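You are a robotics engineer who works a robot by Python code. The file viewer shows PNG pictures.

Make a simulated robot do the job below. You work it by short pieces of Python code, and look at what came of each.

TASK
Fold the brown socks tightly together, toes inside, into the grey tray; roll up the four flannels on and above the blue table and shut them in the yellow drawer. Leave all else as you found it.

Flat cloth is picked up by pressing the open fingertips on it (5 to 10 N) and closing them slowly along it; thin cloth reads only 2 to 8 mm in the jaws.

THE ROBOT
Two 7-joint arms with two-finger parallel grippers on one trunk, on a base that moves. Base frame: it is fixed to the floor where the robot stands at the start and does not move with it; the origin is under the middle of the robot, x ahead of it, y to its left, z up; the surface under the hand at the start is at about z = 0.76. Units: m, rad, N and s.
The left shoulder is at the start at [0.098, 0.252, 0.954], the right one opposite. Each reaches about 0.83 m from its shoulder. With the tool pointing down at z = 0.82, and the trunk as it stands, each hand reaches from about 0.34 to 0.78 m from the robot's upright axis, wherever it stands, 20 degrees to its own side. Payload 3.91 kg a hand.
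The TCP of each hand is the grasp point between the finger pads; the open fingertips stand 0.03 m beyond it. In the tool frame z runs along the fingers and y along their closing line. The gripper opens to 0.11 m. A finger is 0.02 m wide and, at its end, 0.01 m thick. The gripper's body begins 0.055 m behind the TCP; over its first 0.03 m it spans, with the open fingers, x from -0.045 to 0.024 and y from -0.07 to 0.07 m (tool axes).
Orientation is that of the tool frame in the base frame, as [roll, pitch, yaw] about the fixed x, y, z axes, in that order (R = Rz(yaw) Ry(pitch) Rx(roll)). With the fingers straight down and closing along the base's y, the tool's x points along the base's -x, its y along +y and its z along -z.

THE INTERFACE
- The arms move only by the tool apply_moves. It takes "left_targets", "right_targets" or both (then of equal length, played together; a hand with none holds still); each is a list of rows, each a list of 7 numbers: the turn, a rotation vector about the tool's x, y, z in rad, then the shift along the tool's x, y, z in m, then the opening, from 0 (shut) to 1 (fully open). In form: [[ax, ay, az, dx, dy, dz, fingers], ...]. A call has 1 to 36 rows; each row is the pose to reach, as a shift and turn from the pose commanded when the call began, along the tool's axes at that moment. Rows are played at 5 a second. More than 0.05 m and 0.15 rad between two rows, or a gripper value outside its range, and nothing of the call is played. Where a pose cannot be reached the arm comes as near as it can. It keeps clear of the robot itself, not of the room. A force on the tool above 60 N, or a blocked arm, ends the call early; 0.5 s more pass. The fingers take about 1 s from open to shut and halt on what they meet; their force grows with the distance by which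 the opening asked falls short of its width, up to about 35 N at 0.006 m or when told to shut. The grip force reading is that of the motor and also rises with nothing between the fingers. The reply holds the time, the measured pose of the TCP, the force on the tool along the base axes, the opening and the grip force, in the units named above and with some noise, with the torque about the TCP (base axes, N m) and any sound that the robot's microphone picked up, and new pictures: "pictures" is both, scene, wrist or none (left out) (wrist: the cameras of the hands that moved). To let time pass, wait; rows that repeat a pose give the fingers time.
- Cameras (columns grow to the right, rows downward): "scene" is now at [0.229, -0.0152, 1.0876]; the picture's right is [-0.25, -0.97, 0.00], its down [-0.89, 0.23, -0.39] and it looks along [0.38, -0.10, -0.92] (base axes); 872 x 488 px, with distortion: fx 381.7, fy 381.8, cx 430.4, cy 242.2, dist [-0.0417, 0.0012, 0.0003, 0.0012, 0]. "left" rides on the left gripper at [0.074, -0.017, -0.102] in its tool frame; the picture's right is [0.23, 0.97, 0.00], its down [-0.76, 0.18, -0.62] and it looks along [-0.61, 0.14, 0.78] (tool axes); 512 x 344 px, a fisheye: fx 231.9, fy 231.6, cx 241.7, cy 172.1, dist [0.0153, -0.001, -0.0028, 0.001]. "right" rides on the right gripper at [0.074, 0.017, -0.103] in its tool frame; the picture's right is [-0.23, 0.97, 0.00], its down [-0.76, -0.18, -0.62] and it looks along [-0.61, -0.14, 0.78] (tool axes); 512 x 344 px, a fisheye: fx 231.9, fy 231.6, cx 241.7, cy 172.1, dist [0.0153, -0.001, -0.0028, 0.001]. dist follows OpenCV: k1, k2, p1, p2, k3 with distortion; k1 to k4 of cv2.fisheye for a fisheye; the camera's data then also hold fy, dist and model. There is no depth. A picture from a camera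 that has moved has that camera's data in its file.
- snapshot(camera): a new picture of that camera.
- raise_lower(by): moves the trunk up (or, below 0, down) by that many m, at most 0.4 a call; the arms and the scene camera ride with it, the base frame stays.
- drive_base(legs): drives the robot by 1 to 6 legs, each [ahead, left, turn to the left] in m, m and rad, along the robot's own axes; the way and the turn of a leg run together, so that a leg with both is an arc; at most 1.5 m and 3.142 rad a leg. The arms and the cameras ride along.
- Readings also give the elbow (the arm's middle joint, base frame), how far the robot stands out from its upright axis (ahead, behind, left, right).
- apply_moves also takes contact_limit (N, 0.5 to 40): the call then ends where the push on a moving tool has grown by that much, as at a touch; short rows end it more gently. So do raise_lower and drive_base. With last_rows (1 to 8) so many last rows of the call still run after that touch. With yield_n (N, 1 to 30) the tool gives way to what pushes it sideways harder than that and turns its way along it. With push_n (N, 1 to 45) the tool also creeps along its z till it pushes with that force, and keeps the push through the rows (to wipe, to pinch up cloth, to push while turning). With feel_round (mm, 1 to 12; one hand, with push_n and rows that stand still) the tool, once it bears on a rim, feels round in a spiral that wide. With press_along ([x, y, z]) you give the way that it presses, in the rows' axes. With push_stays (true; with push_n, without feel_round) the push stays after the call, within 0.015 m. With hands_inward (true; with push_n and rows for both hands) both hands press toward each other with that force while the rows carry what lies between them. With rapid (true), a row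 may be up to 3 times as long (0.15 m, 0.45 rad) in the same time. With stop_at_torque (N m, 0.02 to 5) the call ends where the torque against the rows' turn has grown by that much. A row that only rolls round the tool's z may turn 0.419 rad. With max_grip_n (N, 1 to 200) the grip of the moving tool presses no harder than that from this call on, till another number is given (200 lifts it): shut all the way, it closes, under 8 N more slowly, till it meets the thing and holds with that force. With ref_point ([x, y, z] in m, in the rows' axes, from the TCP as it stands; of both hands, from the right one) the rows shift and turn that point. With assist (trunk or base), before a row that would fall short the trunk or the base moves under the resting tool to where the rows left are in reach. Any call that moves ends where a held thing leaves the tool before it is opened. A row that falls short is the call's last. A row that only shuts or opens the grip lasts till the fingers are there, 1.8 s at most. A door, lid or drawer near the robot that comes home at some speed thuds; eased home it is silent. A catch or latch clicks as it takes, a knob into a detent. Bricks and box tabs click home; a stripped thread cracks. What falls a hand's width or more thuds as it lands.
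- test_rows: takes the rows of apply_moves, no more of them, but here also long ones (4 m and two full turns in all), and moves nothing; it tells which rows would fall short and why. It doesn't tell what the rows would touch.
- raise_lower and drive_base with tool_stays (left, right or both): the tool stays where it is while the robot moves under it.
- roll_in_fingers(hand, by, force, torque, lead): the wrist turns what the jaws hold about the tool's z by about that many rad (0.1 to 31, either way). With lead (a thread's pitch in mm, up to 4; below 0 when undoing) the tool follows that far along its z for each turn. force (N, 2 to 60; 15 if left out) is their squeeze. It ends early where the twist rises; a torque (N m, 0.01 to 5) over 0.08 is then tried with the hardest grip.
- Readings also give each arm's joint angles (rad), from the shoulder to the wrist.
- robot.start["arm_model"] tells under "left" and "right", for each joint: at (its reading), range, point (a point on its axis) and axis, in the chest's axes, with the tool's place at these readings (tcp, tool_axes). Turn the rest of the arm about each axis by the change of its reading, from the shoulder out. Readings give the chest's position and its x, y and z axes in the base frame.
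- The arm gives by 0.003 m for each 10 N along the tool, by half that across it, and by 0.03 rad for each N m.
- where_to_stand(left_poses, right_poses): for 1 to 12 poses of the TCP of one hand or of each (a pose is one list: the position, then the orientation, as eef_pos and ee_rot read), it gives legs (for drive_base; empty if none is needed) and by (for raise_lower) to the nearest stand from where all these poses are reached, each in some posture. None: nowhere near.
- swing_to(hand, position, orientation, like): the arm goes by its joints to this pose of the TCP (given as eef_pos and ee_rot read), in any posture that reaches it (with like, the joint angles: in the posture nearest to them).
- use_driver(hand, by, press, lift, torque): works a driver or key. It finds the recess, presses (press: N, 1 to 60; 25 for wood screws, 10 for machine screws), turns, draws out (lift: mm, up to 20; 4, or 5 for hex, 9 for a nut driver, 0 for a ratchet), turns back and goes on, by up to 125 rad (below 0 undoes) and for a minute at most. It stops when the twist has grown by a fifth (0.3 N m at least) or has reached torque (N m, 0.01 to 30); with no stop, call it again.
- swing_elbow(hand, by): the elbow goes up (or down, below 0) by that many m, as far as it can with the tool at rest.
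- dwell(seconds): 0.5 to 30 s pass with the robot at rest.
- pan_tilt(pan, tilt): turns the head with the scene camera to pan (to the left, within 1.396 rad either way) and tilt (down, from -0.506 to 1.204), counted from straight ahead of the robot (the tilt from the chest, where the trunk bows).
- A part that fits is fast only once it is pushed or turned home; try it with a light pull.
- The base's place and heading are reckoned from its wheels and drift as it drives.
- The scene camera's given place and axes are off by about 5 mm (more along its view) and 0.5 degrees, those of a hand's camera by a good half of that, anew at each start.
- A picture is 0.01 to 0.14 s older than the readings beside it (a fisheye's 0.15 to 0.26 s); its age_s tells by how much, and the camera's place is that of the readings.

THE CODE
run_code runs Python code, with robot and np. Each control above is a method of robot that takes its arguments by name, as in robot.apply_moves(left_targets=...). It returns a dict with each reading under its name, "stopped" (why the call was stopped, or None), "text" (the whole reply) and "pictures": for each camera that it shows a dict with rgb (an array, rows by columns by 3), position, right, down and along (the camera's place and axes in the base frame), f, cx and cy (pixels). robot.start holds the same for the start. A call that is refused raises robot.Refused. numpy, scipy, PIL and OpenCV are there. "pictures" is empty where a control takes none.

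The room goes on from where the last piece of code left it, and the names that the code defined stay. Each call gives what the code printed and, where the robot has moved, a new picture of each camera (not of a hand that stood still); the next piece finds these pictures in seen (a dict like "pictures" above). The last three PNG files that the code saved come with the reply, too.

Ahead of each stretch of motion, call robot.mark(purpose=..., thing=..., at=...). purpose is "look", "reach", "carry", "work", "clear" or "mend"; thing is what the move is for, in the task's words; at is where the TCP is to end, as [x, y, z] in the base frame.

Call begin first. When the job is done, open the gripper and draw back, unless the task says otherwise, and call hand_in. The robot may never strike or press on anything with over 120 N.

Request:
begin()

```text
The code runs in /workdir/runs/start0.
time: 0.0
left_eef_pos: [0.4534, 0.1069, 0.7957]
left_ee_rot: [3.138, -0.005, -3.14]
left_contact_force: [0.0, 0.0, 0.0]
left_torque: [0.0, 0.0, 0.0]
left_finger_gap: 0.11
left_gripper_force: 0.0
left_joint angles: [2.211, 0.571, -1.442, 2.04, 1.607, -1.688, 1.473]
left_elbow: [0.394, 0.407, 0.9501]
right_eef_pos: [0.5364, -0.2626, 0.8801]
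right_ee_rot: [3.137, -0.004, -3.14]
right_contact_force: [0.0, 0.0, 0.0]
right_torque: [0.0, 0.0, 0.0]
right_finger_gap: 0.11
right_gripper_force: 0.1
right_joint angles: [2.541, 0.86, -1.632, 1.761, -1.339, 1.698, -2.234]
right_elbow: [0.3271, -0.4851, 1.0238]
trunk travel left (down, up): [-0.213, 0.301]
robot x, y, heading: [-0.0012, 0.0034, 0.005]
stands out: [0.59, 0.32, 0.47, 0.56]
chest position: [0.0821, 0.0001, 0.9667]
chest axes: [[0.7857, 0.0, -0.6186], [0.0, 1.0, 0.0], [0.6186, 0.0, 0.7857]]
head pan, tilt: [-0.258, 1.169]
at 0 s; pictures: scene, right, left
```

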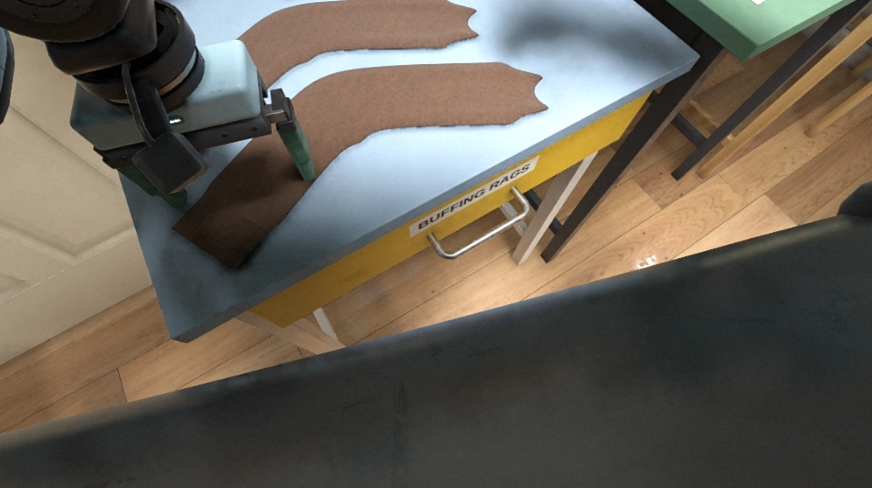

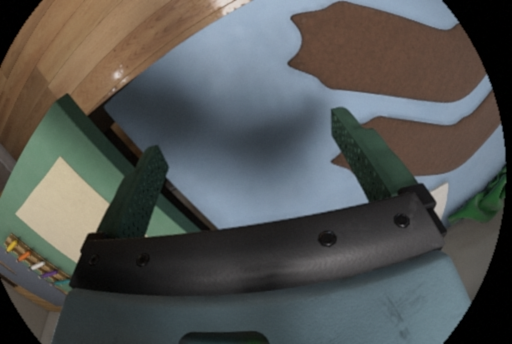

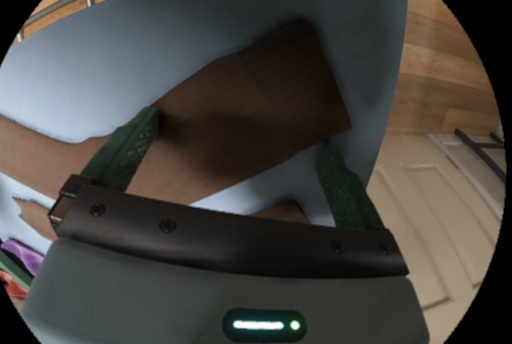

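```python
import os, json
from PIL import Image
print(os.getcwd())
print({k:(v if k not in ('pictures',) else None) for k,v in robot.start.items()})
print({c:{k:(v if k!='rgb' else v.shape) for k,v in p.items()} for c,p in robot.start['pictures'].items()})
print([m for m in dir(robot) if not m.startswith('_')])
robot.mark(purpose="look", thing="blue table", at=[0.4534, 0.1069, 0.7957])
r=robot.pan_tilt(pan=-0.1, tilt=0.35)
print(r['text'])
P1=r['pictures']['scene']
```

```text
/workdir/runs/start0
{'stopped': None, 'text': 'time: 0.0\nleft_eef_pos: [0.4534, 0.1069, 0.7957]\nleft_ee_rot: [3.138, -0.005, -3.14]\nleft_contact_force: [0.0, 0.0, 0.0]\nleft_torque: [0.0, 0.0, 0.0]\nleft_finger_gap: 0.11\nleft_gripper_force: 0.0\nleft_joint angles: [2.211, 0.571, -1.442, 2.04, 1.607, -1.688, 1.473]\nleft_elbow: [0.394, 0.407, 0.9501]\nright_eef_pos: [0.5364, -0.2626, 0.8801]\nright_ee_rot: [3.137, -0.004, -3.14]\nright_contact_force: [0.0, 0.0, 0.0]\nright_torque: [0.0, 0.0, 0.0]\nright_finger_gap: 0.11\nright_gripper_force: 0.1\nright_joint angles: [2.541, 0.86, -1.632, 1.761, -1.339, 1.698, -2.234]\nright_elbow: [0.3271, -0.4851, 1.0238]\ntrunk travel left (down, up): [-0.213, 0.301]\nrobot x, y, heading: [-0.0012, 0.0034, 0.005]\nstands out: [0.59, 0.32, 0.47, 0.56]\nchest position: [0.0821, 0.0001, 0.9667]\nchest axes: [[0.7857, 0.0, -0.6186], [0.0, 1.0, 0.0], [0.6186, 0.0, 0.7857]]\nhead pan, tilt: [-0.258, 1.169]', 'time': 0.0, 'left_eef_pos': [0.4534, 0.1069, 0.7957], 'left_ee_rot': [3.138, -0.005, -3.14], 'left_contact_force': [0.0, 0.0, 0.0], 'left_torque': [0.0, 0.0, 0.0], 'left_finger_gap': 0.11, 'left_gripper_force': 0.0, 'left_joint angles': [2.211, 0.571, -1.442, 2.04, 1.607, -1.688, 1.473], 'left_elbow': [0.394, 0.407, 0.9501], 'right_eef_pos': [0.5364, -0.2626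, 0.8801], 'right_ee_rot': [3.137, -0.004, -3.14], 'right_contact_force': [0.0, 0.0, 0.0], 'right_torque': [0.0, 0.0, 0.0], 'right_finger_gap': 0.11, 'right_gripper_force': 0.1, 'right_joint angles': [2.541, 0.86, -1.632, 1.761, -1.339, 1.698, -2.234], 'right_elbow': [0.3271, -0.4851, 1.0238], 'trunk travel left (down, up)': [-0.213, 0.301], 'robot x, y, heading': [-0.0012, 0.0034, 0.005], 'stands out': [0.59, 0.32, 0.47, 0.56], 'chest position': [0.0821, 0.0001, 0.9667], 'chest axes': [[0.7857, 0.0, -0.6186], [0.0, 1.0, 0.0], [0.6186, 0.0, 0.7857]], 'head pan, tilt': [-0.258, 1.169], 'pictures': None, 'arm_model': {'left': {'at': [2.21081, 0.5702, -1.44129, 2.04064, 1.6071, -1.68826, 1.47219], 'range': [[-1.15192, 2.96706], [-0.40143, 2.56563], [-2.56563, 2.56563], [0.03491, 2.51327], [-2.86234, 2.86234], [-2.00713, 2.00713], [-3.00197, 3.00197]], 'point': [[0.02, 0.182, 0.0], [0.02, 0.252, 0.0], [0.0874, 0.3059, 0.0502], [0.2553, 0.4066, 0.18], [0.279, 0.3125, 0.2139], [0.2807, 0.106, 0.2452], [0.3145, 0.1062, 0.2018]], 'axis': [[0.0, -1.0, 0.0], [-0.5971, 0.0, 0.8021], [-0.6752, -0.5398, -0.5027], [0.6481, -0.1087, -0.7538], [-0.0085, 0.9887, -0.1498], [-0.7845, -0.0995, -0.6121], [-0.6148, -0.0043, 0.7887]], 'slides': [False, False, False, False, False, False, False], 'tcp': [0.3975, 0.1068, 0.0954], 'tool_axes': [[-0.7887, -0.001, -0.6148], [-0.0035, 1.0, 0.0028], [0.6148, 0.0043, -0.7887]]}, 'right': {'at': [2.54085, 0.86132, -1.63206, 1.76051, -1.33832, 1.69751, -2.2342], 'range': [[-1.15192, 2.96706], [-0.40143, 2.56563], [-2.56563, 2.56563], [0.03491, 2.51327], [-2.86234, 2.86234], [-2.00713, 2.00713], [-3.00197, 3.00197]], 'point': [[0.02, -0.182, 0.0], [0.02, -0.252, 0.0], [0.0568, -0.3277, 0.0537], [0.1569, -0.485, 0.1966], [0.2098, -0.4268, 0.2627], [0.2935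, -0.2635, 0.3626], [0.3274, -0.2632, 0.3193]], 'axis': [[0.0, -1.0, 0.0], [0.8249, 0.0, -0.5652], [0.3682, -0.7586, 0.5374], [-0.7971, 0.0399, 0.6025], [0.4005, 0.7817, 0.4781], [-0.6234, 0.6149, -0.483], [0.6155, 0.0049, -0.7881]], 'slides': [False, False, False, False, False, False, False], 'tcp': [0.4104, -0.2626, 0.2129], 'tool_axes': [[-0.7881, -0.0013, -0.6155], [-0.004, 1.0, 0.0031], [0.6155, 0.0049, -0.7881]]}}}
{'scene': {'position': array([ 0.229 , -0.0152,  1.0876]), 'right': array([-0.2547, -0.967 ,  0.    ]), 'down': array([-0.8901,  0.2344, -0.3909]), 'along': array([ 0.378 , -0.0995, -0.9205]), 'f': 381.7, 'cx': 430.4, 'cy': 242.2, 'fy': 381.8, 'dist': array([-0.0417,  0.0012,  0.0003,  0.0012,  0.    ]), 'model': 'radial', 'age_s': 0.103, 'rgb': (488, 872, 3)}, 'right': {'position': array([ 0.4628, -0.246 ,  0.9837]), 'right': array([0.2257, 0.9742, 0.0043]), 'down': array([ 0.7644, -0.1798,  0.6192]), 'along': array([ 0.604 , -0.1365, -0.7853]), 'f': 231.9, 'cx': 241.7, 'cy': 172.1, 'fy': 231.6, 'dist': array([ 0.0153, -0.001 , -0.0028,  0.001 ]), 'model': 'fisheye', 'age_s': 0.195, 'rgb': (344, 512, 3)}, 'left': {'position': array([0.3805, 0.09  , 0.8993]), 'right': array([-0.2289,  0.9734,  0.0058]), 'down': array([0.7644, 0.1761, 0.6202]), 'along': array([ 0.6028,  0.1464, -0.7844]), 'f': 231.9, 'cx': 241.7, 'cy': 172.1, 'fy': 231.6, 'dist': array([ 0.0153, -0.001 , -0.0028,  0.001 ]), 'model': 'fisheye', 'age_s': 0.217, 'rgb': (344, 512, 3)}}
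['Refused', 'start']
time: 1.6
left_eef_pos: [0.4534, 0.1069, 0.7957]
left_ee_rot: [3.138, -0.005, -3.14]
left_contact_force: [-0.1, 0.0, -0.1]
left_torque: [0.01, -0.01, 0.0]
left_finger_gap: 0.11
left_gripper_force: 0.1
left_joint angles: [2.211, 0.571, -1.442, 2.04, 1.607, -1.688, 1.471]
left_elbow: [0.394, 0.407, 0.9501]
right_eef_pos: [0.5364, -0.2626, 0.8801]
right_ee_rot: [3.137, -0.004, -3.14]
right_contact_force: [-0.2, -0.2, 0.1]
right_torque: [0.03, -0.03, 0.0]
right_finger_gap: 0.11
right_gripper_force: 0.1
right_joint angles: [2.541, 0.86, -1.632, 1.761, -1.339, 1.698, -2.234]
right_elbow: [0.3271, -0.4851, 1.0238]
trunk travel left (down, up): [-0.213, 0.301]
robot x, y, heading: [-0.0012, 0.0034, 0.005]
stands out: [0.59, 0.32, 0.47, 0.56]
chest position: [0.0821, 0.0001, 0.9667]
chest axes: [[0.7857, 0.0, -0.6186], [0.0, 1.0, 0.0], [0.6186, 0.0, 0.7857]]
head pan, tilt: [-0.101, 0.349]
at 2 s; pictures: scene
```

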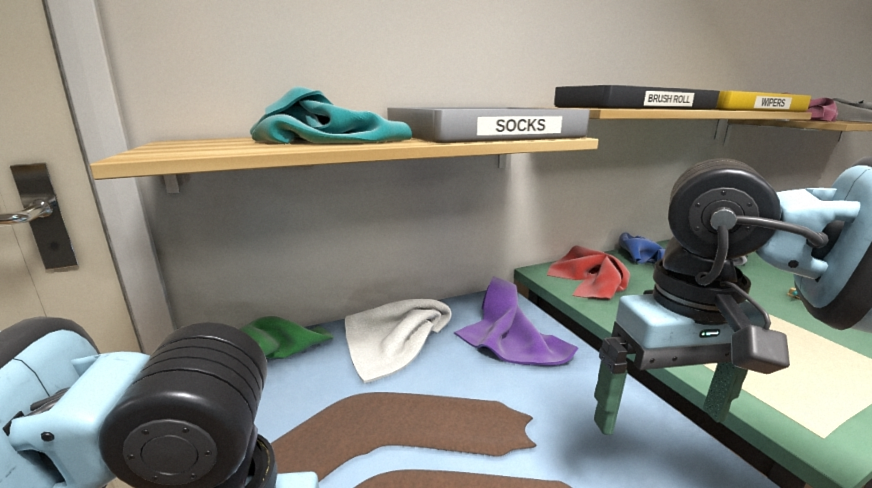

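```python
import cv2
from scipy.spatial.transform import Rotation as Rot
np.set_printoptions(precision=4, suppress=True)
def K_of(p): return np.array([[p['f'],0,p['cx']],[0,p.get('fy',p['f']),p['cy']],[0,0,1.]])
def Rc_of(p): return np.stack([p['right'],p['down'],p['along']],axis=1)
def ray(p,uv):
    uv=np.array(uv,float).reshape(-1,1,2)
    if p['model']=='fisheye':
        n=cv2.fisheye.undistortPoints(uv,K_of(p),np.array(p['dist'],float)[:4].reshape(4,1))
    else:
        n=cv2.undistortPoints(uv,K_of(p),np.array(p['dist'],float))
    n=n.reshape(-1,2); d=np.c_[n,np.ones(len(n))]@Rc_of(p).T
    return d/np.linalg.norm(d,axis=1,keepdims=True)
def onz(p,uv,z):
    d=ray(p,uv); o=np.array(p['position']); t=(z-o[2])/d[:,2]
    return o+d*t[:,None]
def proj(p,X):
    X=np.array(X,float).reshape(-1,3); c=(X-np.array(p['position']))@Rc_of(p)
    if p['model']=='fisheye':
        rr=np.linalg.norm(c[:,:2],axis=1); th=np.arctan2(rr,c[:,2]); k=p['dist']
        td=th*(1+k[0]*th**2+k[1]*th**4+k[2]*th**6+k[3]*th**8)
        n=c[:,:2]/np.maximum(rr,1e-9)[:,None]*td[:,None]
    else:
        zc=np.where(c[:,2]>1e-3,c[:,2],np.nan)
        x=c[:,0]/zc;y=c[:,1]/zc;r2=x*x+y*y;k=p['dist']
        r2=np.where(r2<4,r2,np.nan)
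        g=1+k[0]*r2+k[1]*r2**2+k[4]*r2**3
        n=np.c_[x*g+2*k[2]*x*y+k[3]*(r2+2*x*x), y*g+k[2]*(r2+2*y*y)+2*k[3]*x*y]
    return n*np.array([p['f'],p.get('fy',p['f'])])+np.array([p['cx'],p['cy']])
def tri(pairs):
    A=np.zeros((3,3));b=np.zeros(3)
    for p,uv in pairs:
        d=ray(p,uv)[0];M=np.eye(3)-np.outer(d,d);A+=M;b+=M@np.array(p['position'])
    X=np.linalg.solve(A,b)
    return X,[np.round(proj(p,X)[0]-np.array(uv),1) for p,uv in pairs]
def ortho(p,z,xr,yr,res=0.001,grid=True,name=None):
    xs=np.arange(xr[1],xr[0],-res);ys=np.arange(yr[1],yr[0],-res)
    Y,X=np.meshgrid(ys,xs)
    uv=proj(p,np.c_[X.ravel(),Y.ravel(),np.full(X.size,z)]).reshape(*X.shape,2).astype(np.float32)
    uv=np.nan_to_num(uv,nan=-100)
    im=cv2.remap(np.ascontiguousarray(p['rgb']),uv[...,0],uv[...,1],cv2.INTER_CUBIC)
    if grid:
        im=im.copy();ov=im.copy()
        for x in np.arange(np.ceil(xr[0]/.05)*.05,xr[1],.05):
            r_=int(round((xr[1]-x)/res));cv2.line(ov,(0,r_),(im.shape[1],r_),(255,255,0),1)
        for y in np.arange(np.ceil(yr[0]/.05)*.05,yr[1],.05):
            c_=int(round((yr[1]-y)/res));cv2.line(ov,(c_,0),(c_,im.shape[0]),(255,255,0),1)
        im=cv2.addWeighted(ov,0.35,im,0.65,0)
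        for x in np.arange(np.ceil(xr[0]/.05)*.05,xr[1],.05):
            r_=int(round((xr[1]-x)/res));cv2.putText(im,'%.2f'%x,(2,r_-2),0,0.4,(255,0,0),1)
        for y in np.arange(np.ceil(yr[0]/.05)*.05,yr[1],.05):
            c_=int(round((yr[1]-y)/res));cv2.putText(im,'%.2f'%y,(c_+1,12),0,0.4,(255,0,0),1)
    if name: Image.fromarray(im).save(name)
    return im
def crop(p,box,s,name,gamma=1.0):
    a=p['rgb'][box[1]:box[3],box[0]:box[2]]
    if gamma!=1: a=(255*(a/255.)**gamma).astype(np.uint8)
    im=cv2.resize(a,None,fx=s,fy=s,interpolation=cv2.INTER_CUBIC); Image.fromarray(im).save(name)
P0=robot.start['pictures']
r=robot.pan_tilt(pan=-0.1, tilt=0.75)
P2=r['pictures']['scene']
for p in (P1,P2): print({k:v for k,v in p.items() if k!='rgb'})
ortho(P2,0.76,(0.3,1.0),(-0.55,0.35),name='o2.png')
ortho(P0['scene'],0.76,(0.25,0.8),(-0.55,0.35),name='o0.png')
crop(P1,(220,60,640,400),3,'c1.png')
```

```text
{'position': array([ 0.2674, -0.0098,  1.1554]), 'right': array([-0.1009, -0.9949,  0.    ]), 'down': array([-0.3405,  0.0345, -0.9396]), 'along': array([ 0.9348, -0.0948, -0.3422]), 'f': 381.7, 'cx': 430.4, 'cy': 242.2, 'fy': 381.8, 'dist': array([-0.0417,  0.0012,  0.0003,  0.0012,  0.    ]), 'model': 'radial', 'age_s': 0.084}
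{'position': array([ 0.2565, -0.0087,  1.1184]), 'right': array([-0.1009, -0.9949,  0.    ]), 'down': array([-0.6781,  0.0688, -0.7317]), 'along': array([ 0.728 , -0.0738, -0.6816]), 'f': 381.7, 'cx': 430.4, 'cy': 242.2, 'fy': 381.8, 'dist': array([-0.0417,  0.0012,  0.0003,  0.0012,  0.    ]), 'model': 'radial', 'age_s': 0.085}
at 3 s; pictures: scene, o2.png, o0.png, c1.png
```

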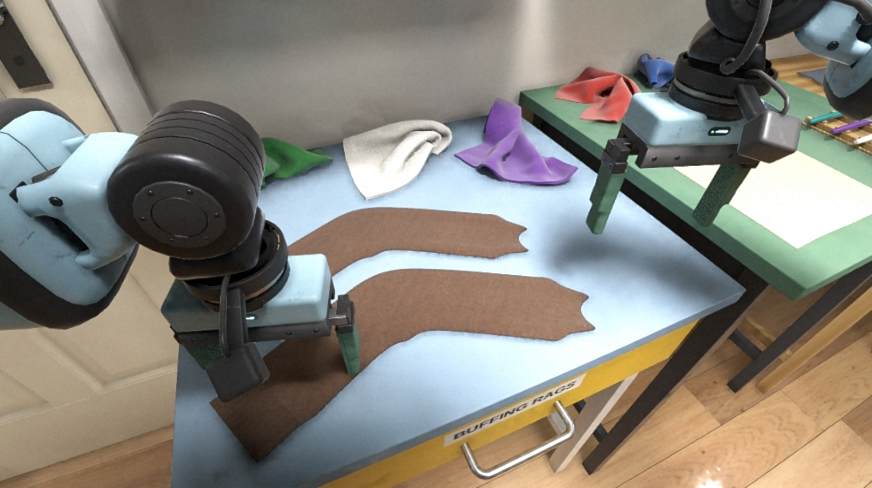

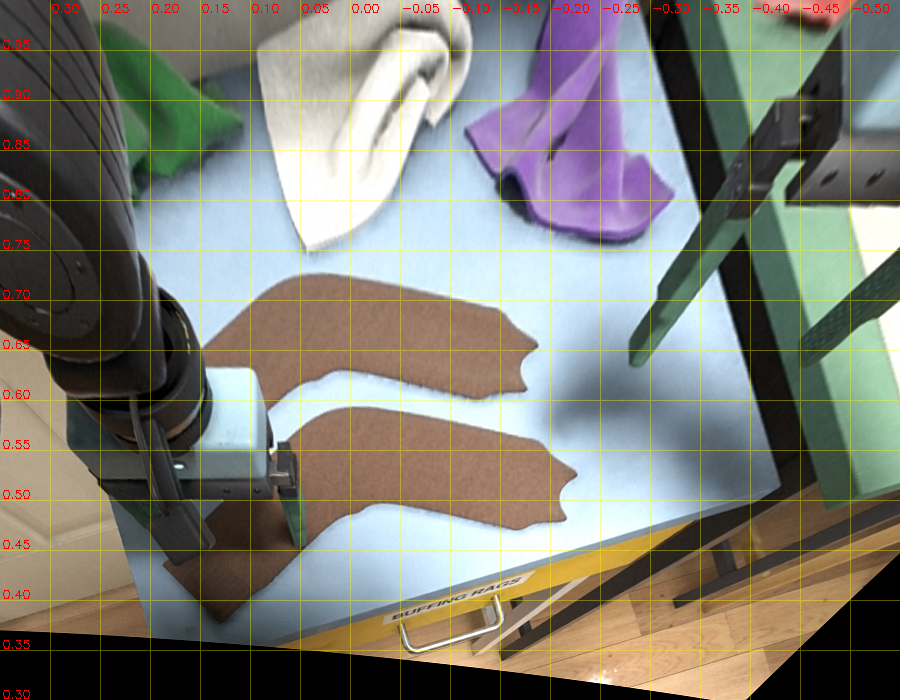

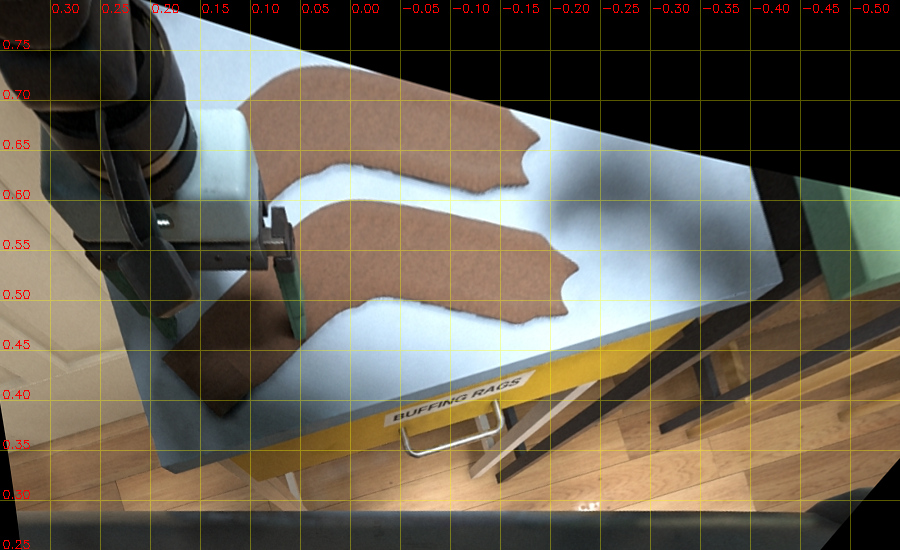

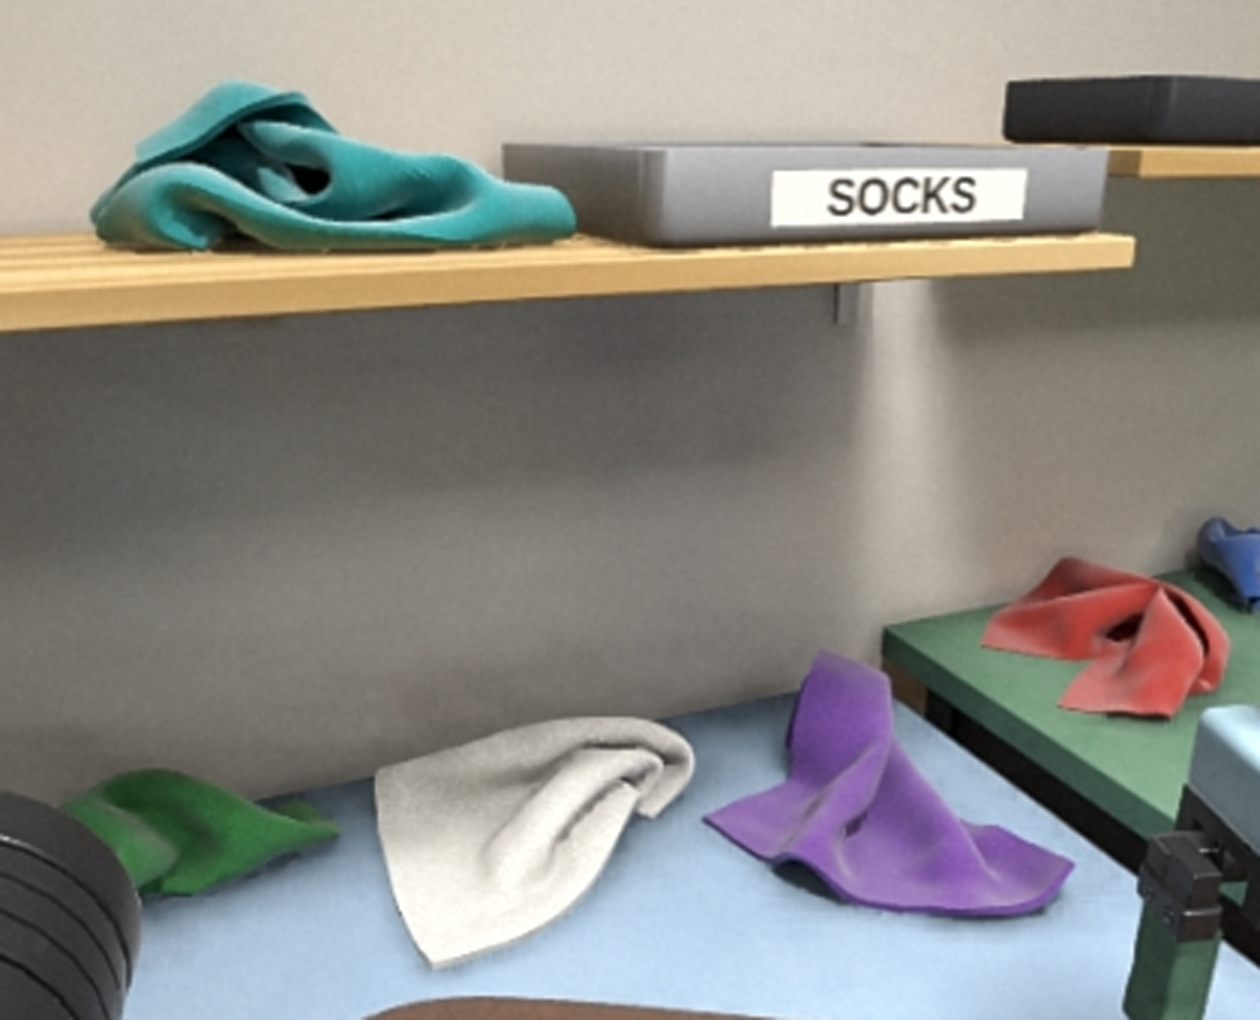

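```python
S0=P0['scene'];R0=P0['right'];L0=P0['left']
print('toe spike1',tri([(S0,(543,77)),(P2,(588,296)),(R0,(288,64))]))
print('toe spike2',tri([(S0,(548,109)),(P2,(595,329)),(R0,(290,17))]))
print('table corner FR',tri([(S0,(699,56)),(P2,(746,290)),(R0,(103,106))]))
print('cuff c1',tri([(S0,(172,229)),(P2,(209,402)),(L0,(351,127))]))
print('cuff c2',tri([(S0,(234,269)),(P2,(258,462)),(L0,(310,18))]))
print('FL', onz(S0,[(172,339)],0.75))
crop(S0,(380,120,640,300),4,'c1.png')
crop(R0,(0,0,512,344),2.5,'c2.png')
crop(L0,(0,0,512,344),2.5,'c3.png',0.7)
```

```text
toe spike1 (array([ 0.5114, -0.2151,  0.7805]), [array([-0.5,  0.9]), array([ 0.4, -0.8]), array([-0. , -0.2])])
toe spike2 (array([ 0.4704, -0.206 ,  0.7773]), [array([0.1, 1. ]), array([-0.4, -1.3]), array([-0.3, -0.4])])
table corner FR (array([ 0.5005, -0.404 ,  0.78  ]), [array([-0.7,  0.9]), array([-2.5, -1.1]), array([-2.6, -0.4])])
cuff c1 (array([0.423 , 0.1715, 0.7844]), [array([1.3, 1.6]), array([3.7, 0.2]), array([4.9, 4.7])])
cuff c2 (array([0.3717, 0.1212, 0.7818]), [array([-0.5,  1.9]), array([-0.2, -2.3]), array([-1.9, -0.9])])
FL [[0.336  0.1938 0.75  ]]
at 3 s; pictures: c1.png, c2.png, c3.png
```

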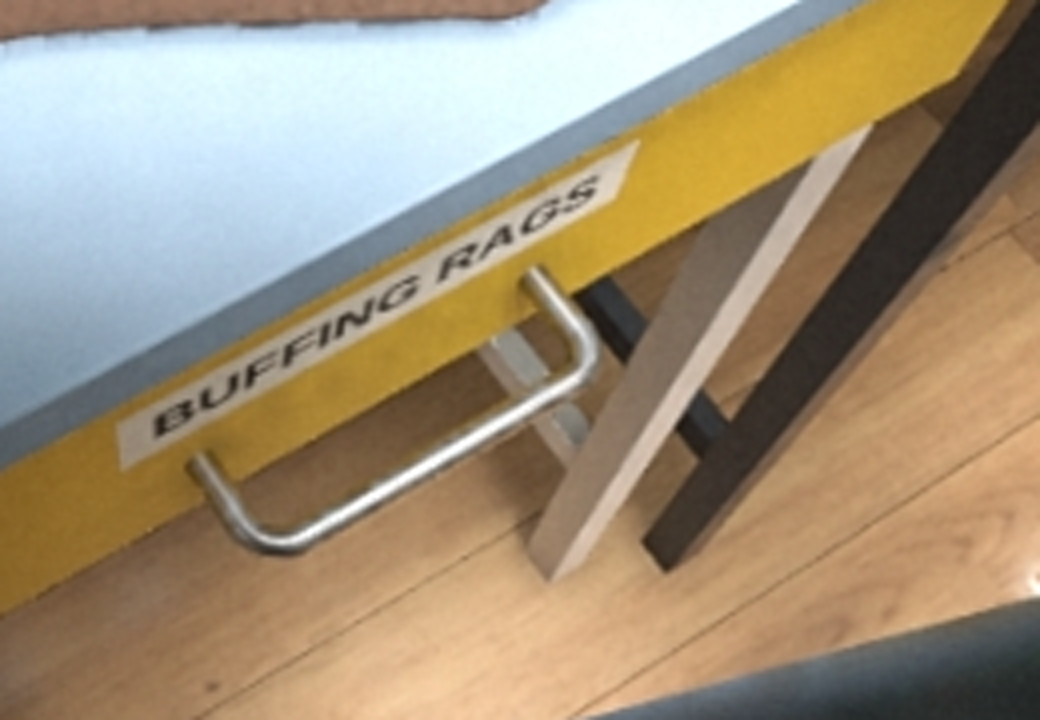

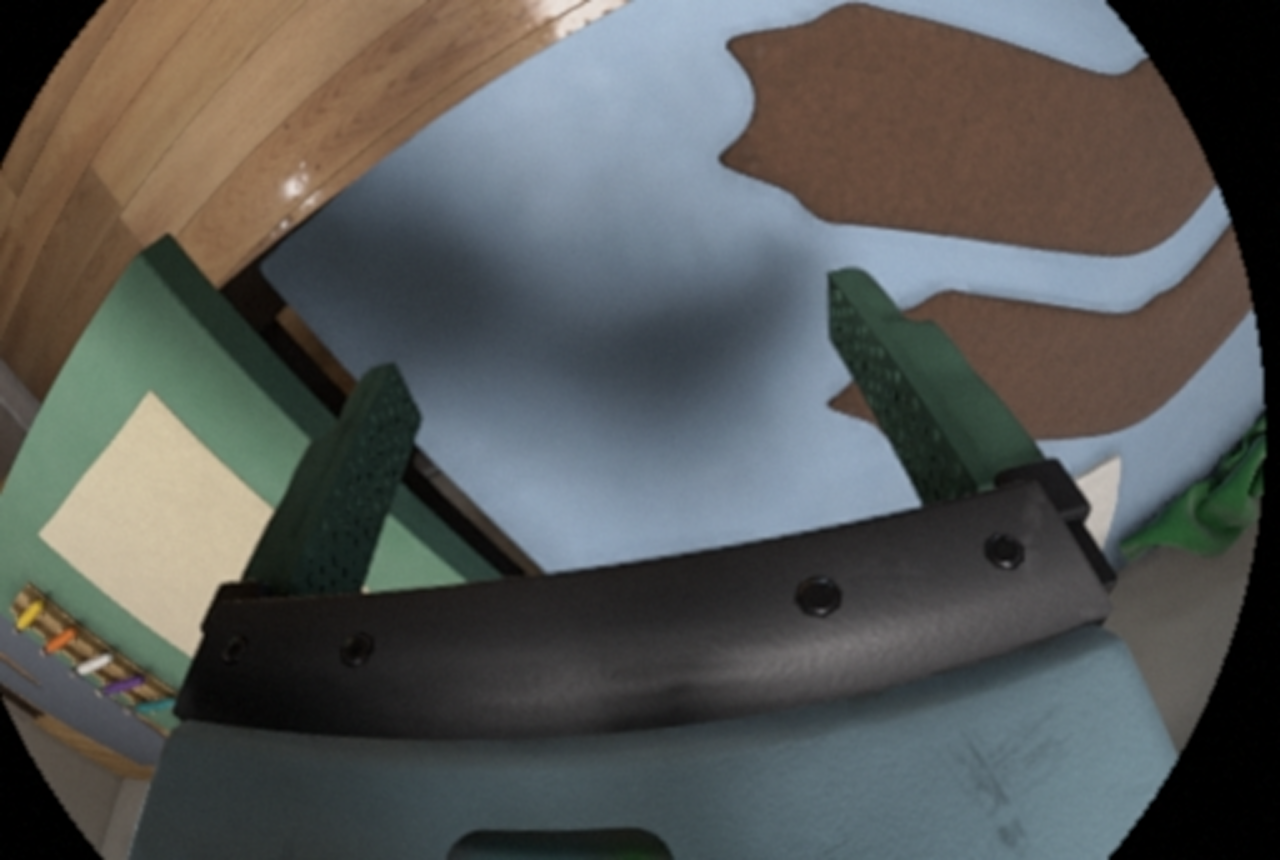

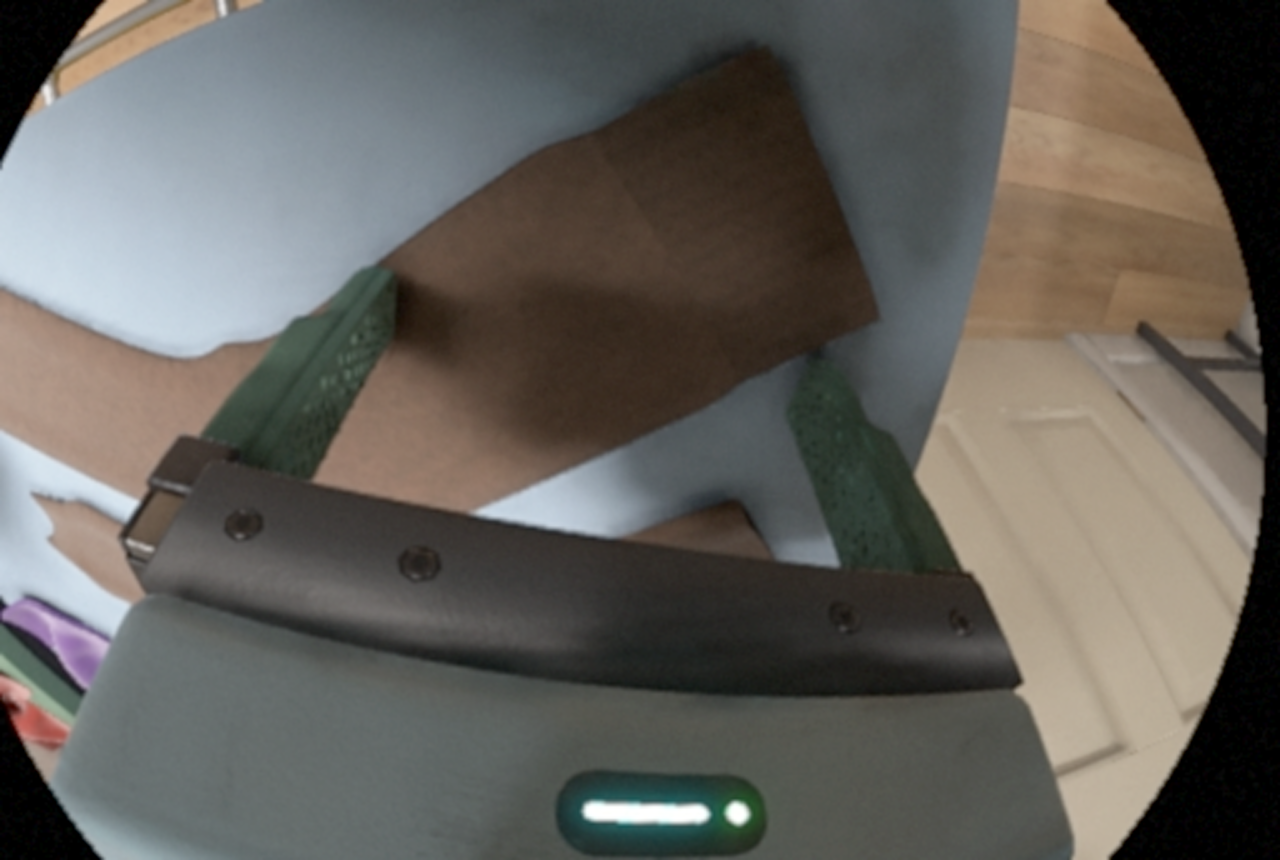

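```python
def pose(r,h): return np.array(r[h+'_eef_pos'],float), Rot.from_euler('xyz',r[h+'_ee_rot']).as_matrix()
def mark_pts(p,X,s=2,box=None,name='m.png',gamma=1.0,cols=None):
    a=p['rgb']
    if gamma!=1: a=(255*(a/255.)**gamma).astype(np.uint8)
    im=cv2.resize(a,None,fx=s,fy=s,interpolation=cv2.INTER_CUBIC)
    for i,u in enumerate(proj(p,X)):
        if np.isfinite(u).all(): cv2.circle(im,tuple(np.round((u+0.5)*s-0.5).astype(int)),3,(255,0,0) if cols is None else cols[i],-1)
    if box: im=im[int(box[1]*s):int(box[3]*s),int(box[0]*s):int(box[2]*s)]
    Image.fromarray(im).save(name)
pts=[]
for h in('left','right'):
    p_,R_=pose(robot.start,h)
    for sy in(-1,1):
        for zz in (0,0.01,0.02,0.03):
            pts.append(p_+R_@np.array([0.01,sy*0.055,zz]))
mark_pts(P2,pts,2,None,'c1.png',0.7)
mark_pts(R0,pts[8:],2.5,None,'c2.png',0.7)
mark_pts(L0,pts[:8],2.5,None,'c3.png',0.7)
```

```text
at 3 s; pictures: c1.png, c2.png, c3.png
```

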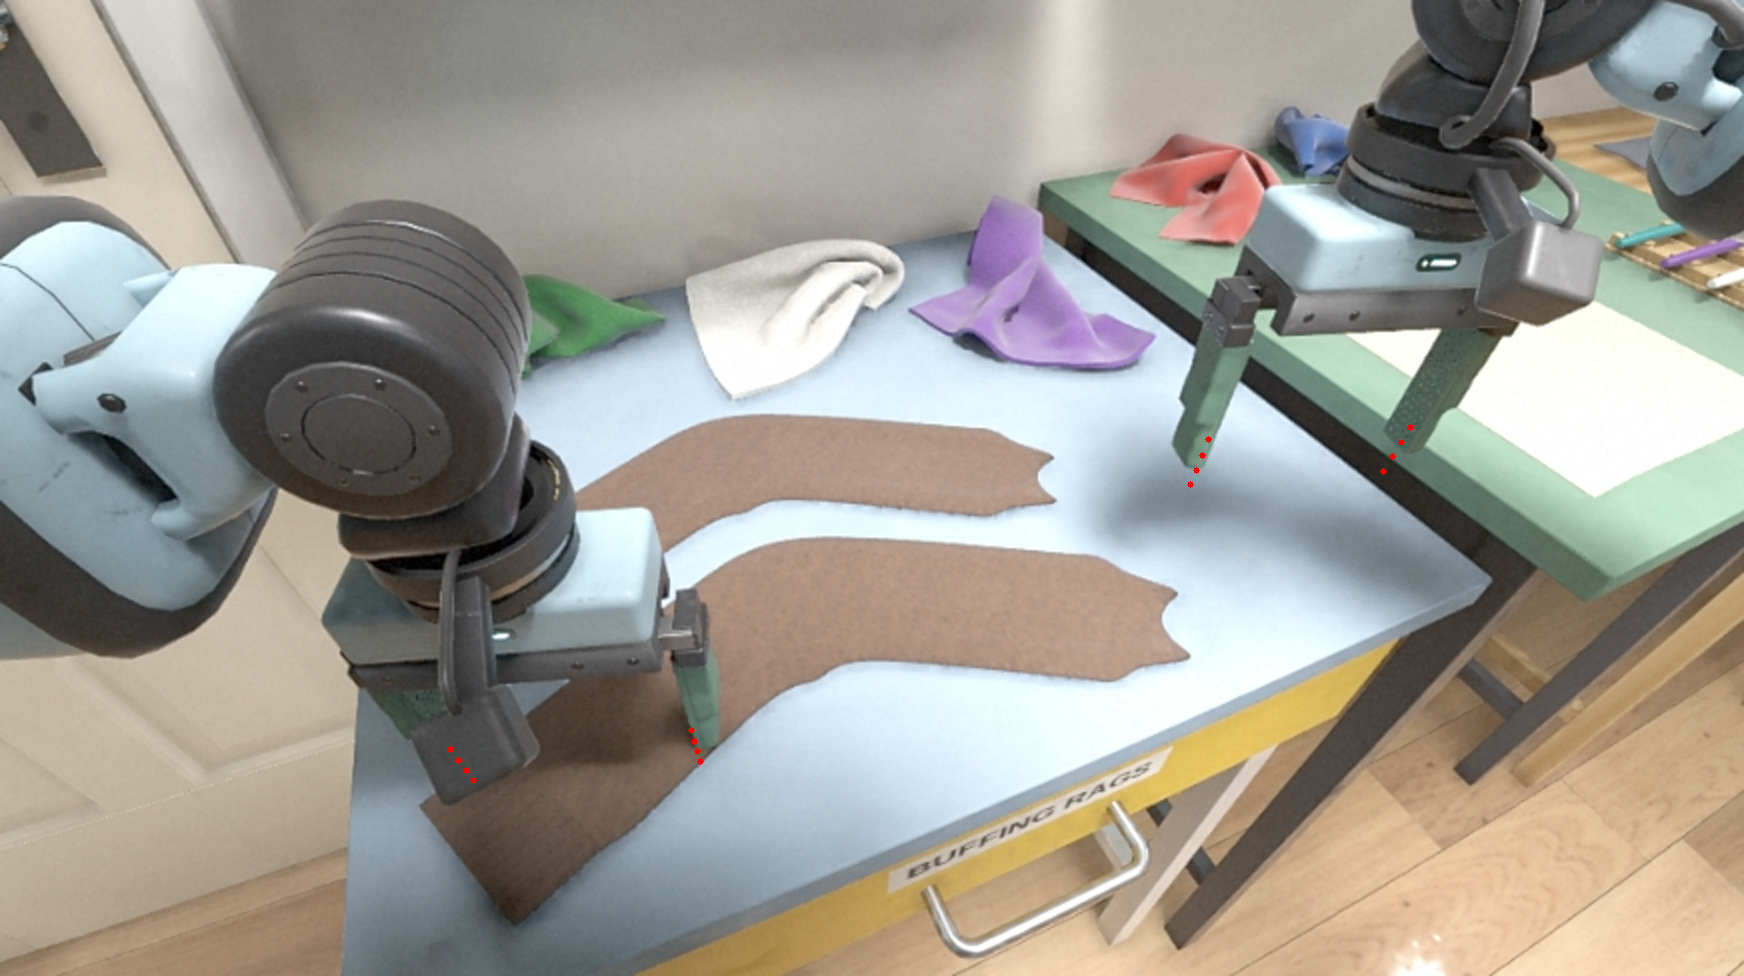

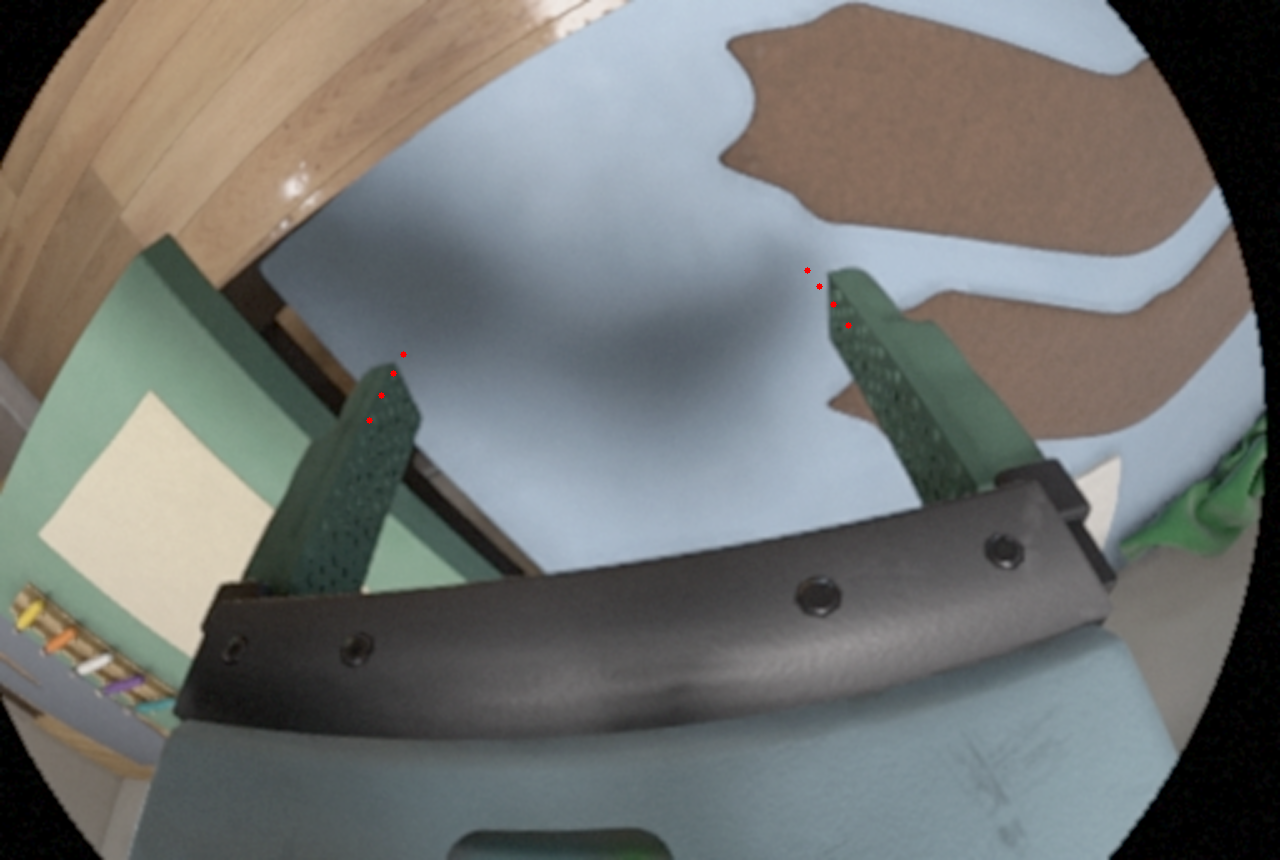

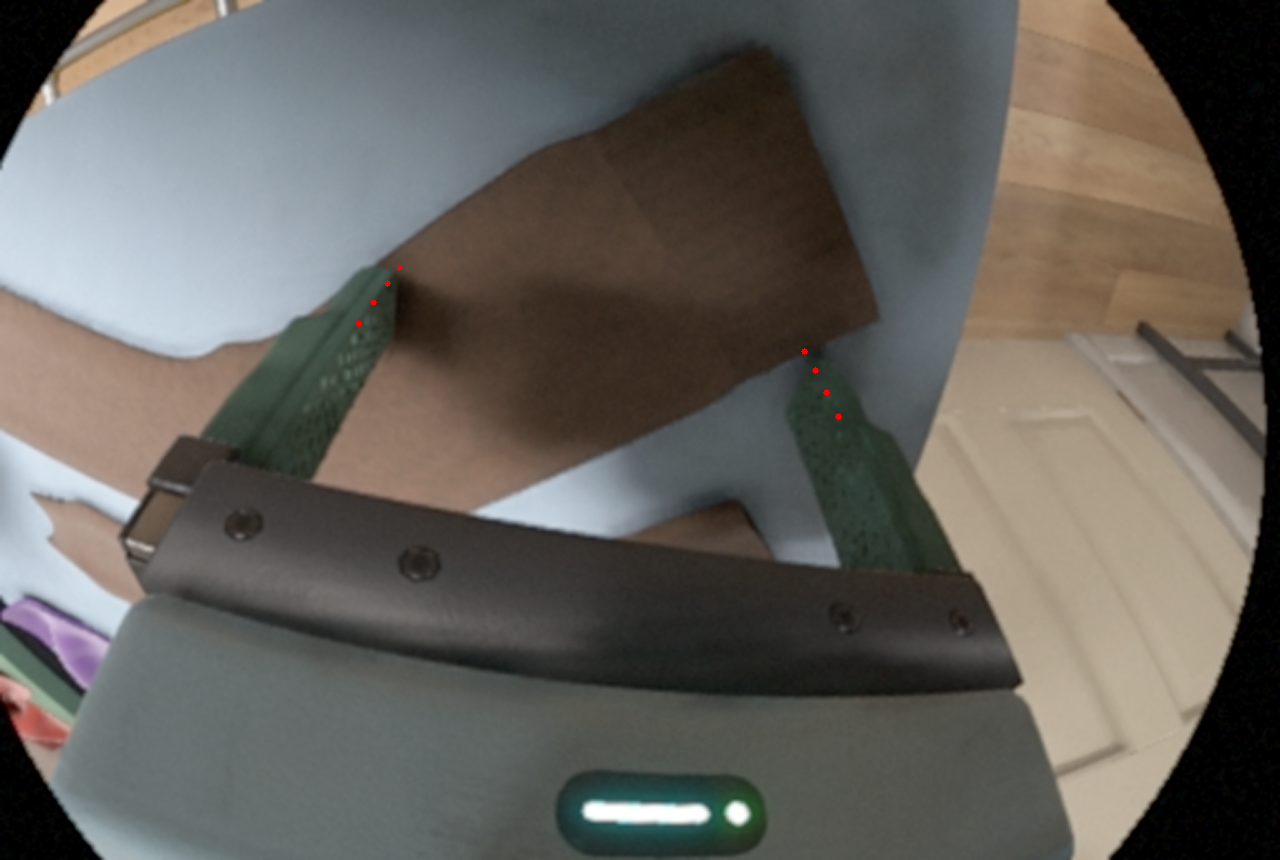

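```python
from scipy.spatial.transform import Slerp
from scipy.interpolate import PchipInterpolator
RD=np.diag([-1.,1,-1])
def Rz(a): return Rot.from_euler('z',a,degrees=True).as_matrix()
def Rax(ax,a): ax=np.array(ax,float); return Rot.from_rotvec(ax/np.linalg.norm(ax)*np.radians(a)).as_matrix()
def Rdown(yaw): return Rz(yaw)@RD
ST={'r':r,'grip':{'left':1.0,'right':1.0}}
LOG=[]
def upd(r):
    ST['r']=r; LOG.append({k:v for k,v in r.items() if k not in('pictures',)}); return r
def cur(h): return pose(ST['r'],h)
def brief(r=None,hs=('left','right')):
    r=r or ST['r']
    print('t',r['time'],'stopped',r['stopped'])
    for h in hs:
        print(' ',h,r[h+'_eef_pos'],r[h+'_ee_rot'],'F',r[h+'_contact_force'],'gap',r[h+'_finger_gap'],'gF',r[h+'_gripper_force'],'q',r[h+'_joint angles'])
    std=('time','left_','right_','trunk travel','robot x','stands out','chest','head pan')
    for l in r['text'].split('\n'):
        if not l.startswith(std): print('  >>',l)
def dense(h,keys,n=60):
    # keys: list of (pos,R,grip); None keeps the previous value
    p,R=cur(h);g=ST['grip'][h];Ps=[p];Rs=[R];Gs=[g]
    for k in keys:
        Ps.append(Ps[-1] if k[0] is None else np.array(k[0],float));Rs.append(Rs[-1] if k[1] is None else k[1]);Gs.append(Gs[-1] if k[2] is None else k[2])
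    return np.array(Ps),Rot.from_matrix(np.array(Rs)),np.array(Gs,float)
def plan(L=None,Rr=None,v=0.035,w=0.13,gs=0.25,smooth=True,hold=0):
    D={h:dense(h,k) for h,k in(('left',L),('right',Rr)) if k is not None}
    m=len(next(iter(D.values()))[0])
    seg=np.zeros(m-1)
    for P,R,G in D.values():
        assert len(P)==m
        seg=np.maximum(seg,np.max([np.linalg.norm(np.diff(P,axis=0),axis=1)/v,(R[:-1].inv()*R[1:]).magnitude()/w,abs(np.diff(G))/gs],axis=0))
    seg=np.maximum(seg,0.05);T=np.r_[0,np.cumsum(seg)]
    tt=np.linspace(0,T[-1],1200);F={}
    cost=np.zeros(len(tt)-1)
    for h,(P,R,G) in D.items():
        fp=PchipInterpolator(T,P) if (smooth and m>2) else (lambda t,P=P:np.stack([np.interp(t,T,P[:,i]) for i in range(3)],-1))
        fr=Slerp(T,R);fg=lambda t,G=G:np.interp(t,T,G);F[h]=(fp,fr,fg)
        RR=fr(np.clip(tt,0,T[-1]))
        cost=np.maximum(cost,np.max([np.linalg.norm(np.diff(fp(tt),axis=0),axis=1)/v,(RR[:-1].inv()*RR[1:]).magnitude()/w,abs(np.diff(fg(tt)))/gs],axis=0))
    S=np.r_[0,np.cumsum(cost+1e-9)];n=max(1,int(np.ceil(S[-1]-1e-3)))
    wts=np.ones(n+1) if n>=3 else np.ones(n)
    if n>=3: wts[0]=wts[-1]=0.5
    s=np.cumsum(wts)/wts.sum()*S[-1];t=np.clip(np.interp(s,S,tt),0,T[-1]);t[-1]=T[-1]
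    t=np.r_[t,[T[-1]]*hold]
    return {h:[(fp(ti),fr(ti).as_matrix(),float(np.clip(fg(ti),0,1))) for ti in t] for h,(fp,fr,fg) in F.items()}
def torows(h,ps,base=None):
    p,R=base or cur(h)
    return [[*map(float,Rot.from_matrix(R.T@Rk).as_rotvec()),*map(float,R.T@(pk-p)),float(g)] for pk,Rk,g in ps]
def play(PL,pictures='none',**kw):
    n=len(next(iter(PL.values())));k=int(np.ceil(n/36));sz=int(np.ceil(n/k))
    for i in range(0,n,sz):
        a={h+'_targets':torows(h,ps[i:i+sz]) for h,ps in PL.items()}
        if i+sz>=n and pictures!='none': a['pictures']=pictures
        r=upd(robot.apply_moves(**a,**kw))
        for h,ps in PL.items(): ST['grip'][h]=ps[i:i+sz][-1][2]
        if r['stopped']: break
    return r
def test(PL):
    n=len(next(iter(PL.values())));idx=np.unique(np.round(np.linspace(0,n-1,min(n,36))).astype(int))
    t=robot.test_rows(**{h+'_targets':torows(h,[ps[i] for i in idx]) for h,ps in PL.items()})
    print('test(%d rows):'%n,t['text']); return t
def go(L=None,Rr=None,v=0.035,w=0.13,gs=0.25,smooth=True,hold=0,**kw):
    return play(plan(L,Rr,v,w,gs,smooth,hold),**kw)
def snap(c='scene'): return robot.snapshot(camera=c)['pictures'][c]
z0=0.767
print('near sock', onz(P2,[(209,402),(258,462),(588,296),(595,329)],z0), onz(S0,[(172,229),(234,269),(543,77),(548,109)],z0))
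print('far toe', onz(P2,[(527,228),(528,250)],z0), onz(S0,[(476,11),(478,35)],z0), onz(R0,[(331,161)],z0))
print('far cuff corner L', onz(L0,[(296,201)],z0), 'near by L',onz(L0,[(351,127),(307,18)],z0))
print('table', onz(S0,[(172,339),(699,56)],z0), onz(P2,[(746,290),(345,143),(485,116),(530,118)],z0))
PLn=plan([([0.50,0.15,0.86],Rdown(20),None),([0.56,0.165,0.86],Rdown(41),0.5)],[([0.58,-0.22,0.88],Rdown(-5),None),([0.63,-0.15,0.86],Rdown(-11),0.5)])
t=test(PLn);print(t.keys())
```

```text
near sock [[ 0.4322  0.1845  0.767 ]
 [ 0.3749  0.1264  0.767 ]
 [ 0.5204 -0.2223  0.767 ]
 [ 0.4752 -0.2117  0.767 ]] [[ 0.4362  0.1834  0.767 ]
 [ 0.3803  0.1273  0.767 ]
 [ 0.5249 -0.2249  0.767 ]
 [ 0.4797 -0.2127  0.767 ]]
far toe [[ 0.6473 -0.1852  0.767 ]
 [ 0.6037 -0.1738  0.767 ]] [[ 0.6512 -0.1854  0.767 ]
 [ 0.6087 -0.1744  0.767 ]] [[ 0.6375 -0.1751  0.767 ]]
far cuff corner L [[0.5018 0.1656 0.767 ]] near by L [[0.4272 0.1783 0.767 ]
 [0.3713 0.1247 0.767 ]]
table [[ 0.3306  0.1833  0.767 ]
 [ 0.513  -0.4219  0.767 ]] [[ 0.508  -0.4211  0.767 ]
 [ 0.9214  0.086   0.767 ]
 [ 1.009  -0.2007  0.767 ]
 [ 0.991  -0.293   0.767 ]]
test(7 rows): every row is in reach
dict_keys(['stopped', 'text', 'every row is in reach', 'pictures'])
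at 3 s; pictures: scene
```

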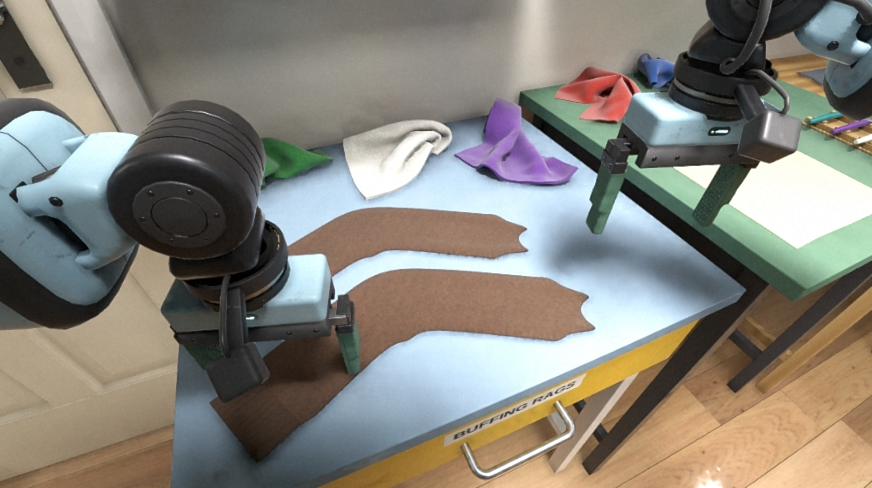

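```python
robot.mark(purpose="reach", thing="far brown sock", at=[0.556,0.164,0.795])
r=go([([0.49,0.125,0.835],Rdown(18),0.8),([0.556,0.164,0.83],Rdown(45),0.45)],[([0.58,-0.20,0.865],Rdown(-5),0.8),([0.628,-0.128,0.83],Rdown(-10),0.45)],v=0.03)
brief()
```

```text
t 4.9 stopped None
  left [0.556, 0.1642, 0.83] [3.14, 0.002, -2.354] F [-0.1, -0.5, -0.2] gap 0.049 gF 0.0 q [2.274, 0.607, -1.426, 1.684, 1.62, -1.733, 1.871]
  right [0.6279, -0.1275, 0.8298] [-3.14, -0.003, 2.971] F [0.1, -0.1, 0.0] gap 0.049 gF 0.1 q [2.423, 0.38, -1.676, 1.279, -1.393, 1.588, -2.079]
  >> left joints allow a turn about the tool's z of: [4.712, -1.047]
  >> right joints allow a turn about the tool's z of: [5.236, -0.873]
at 5 s; pictures: scene, right, left
```

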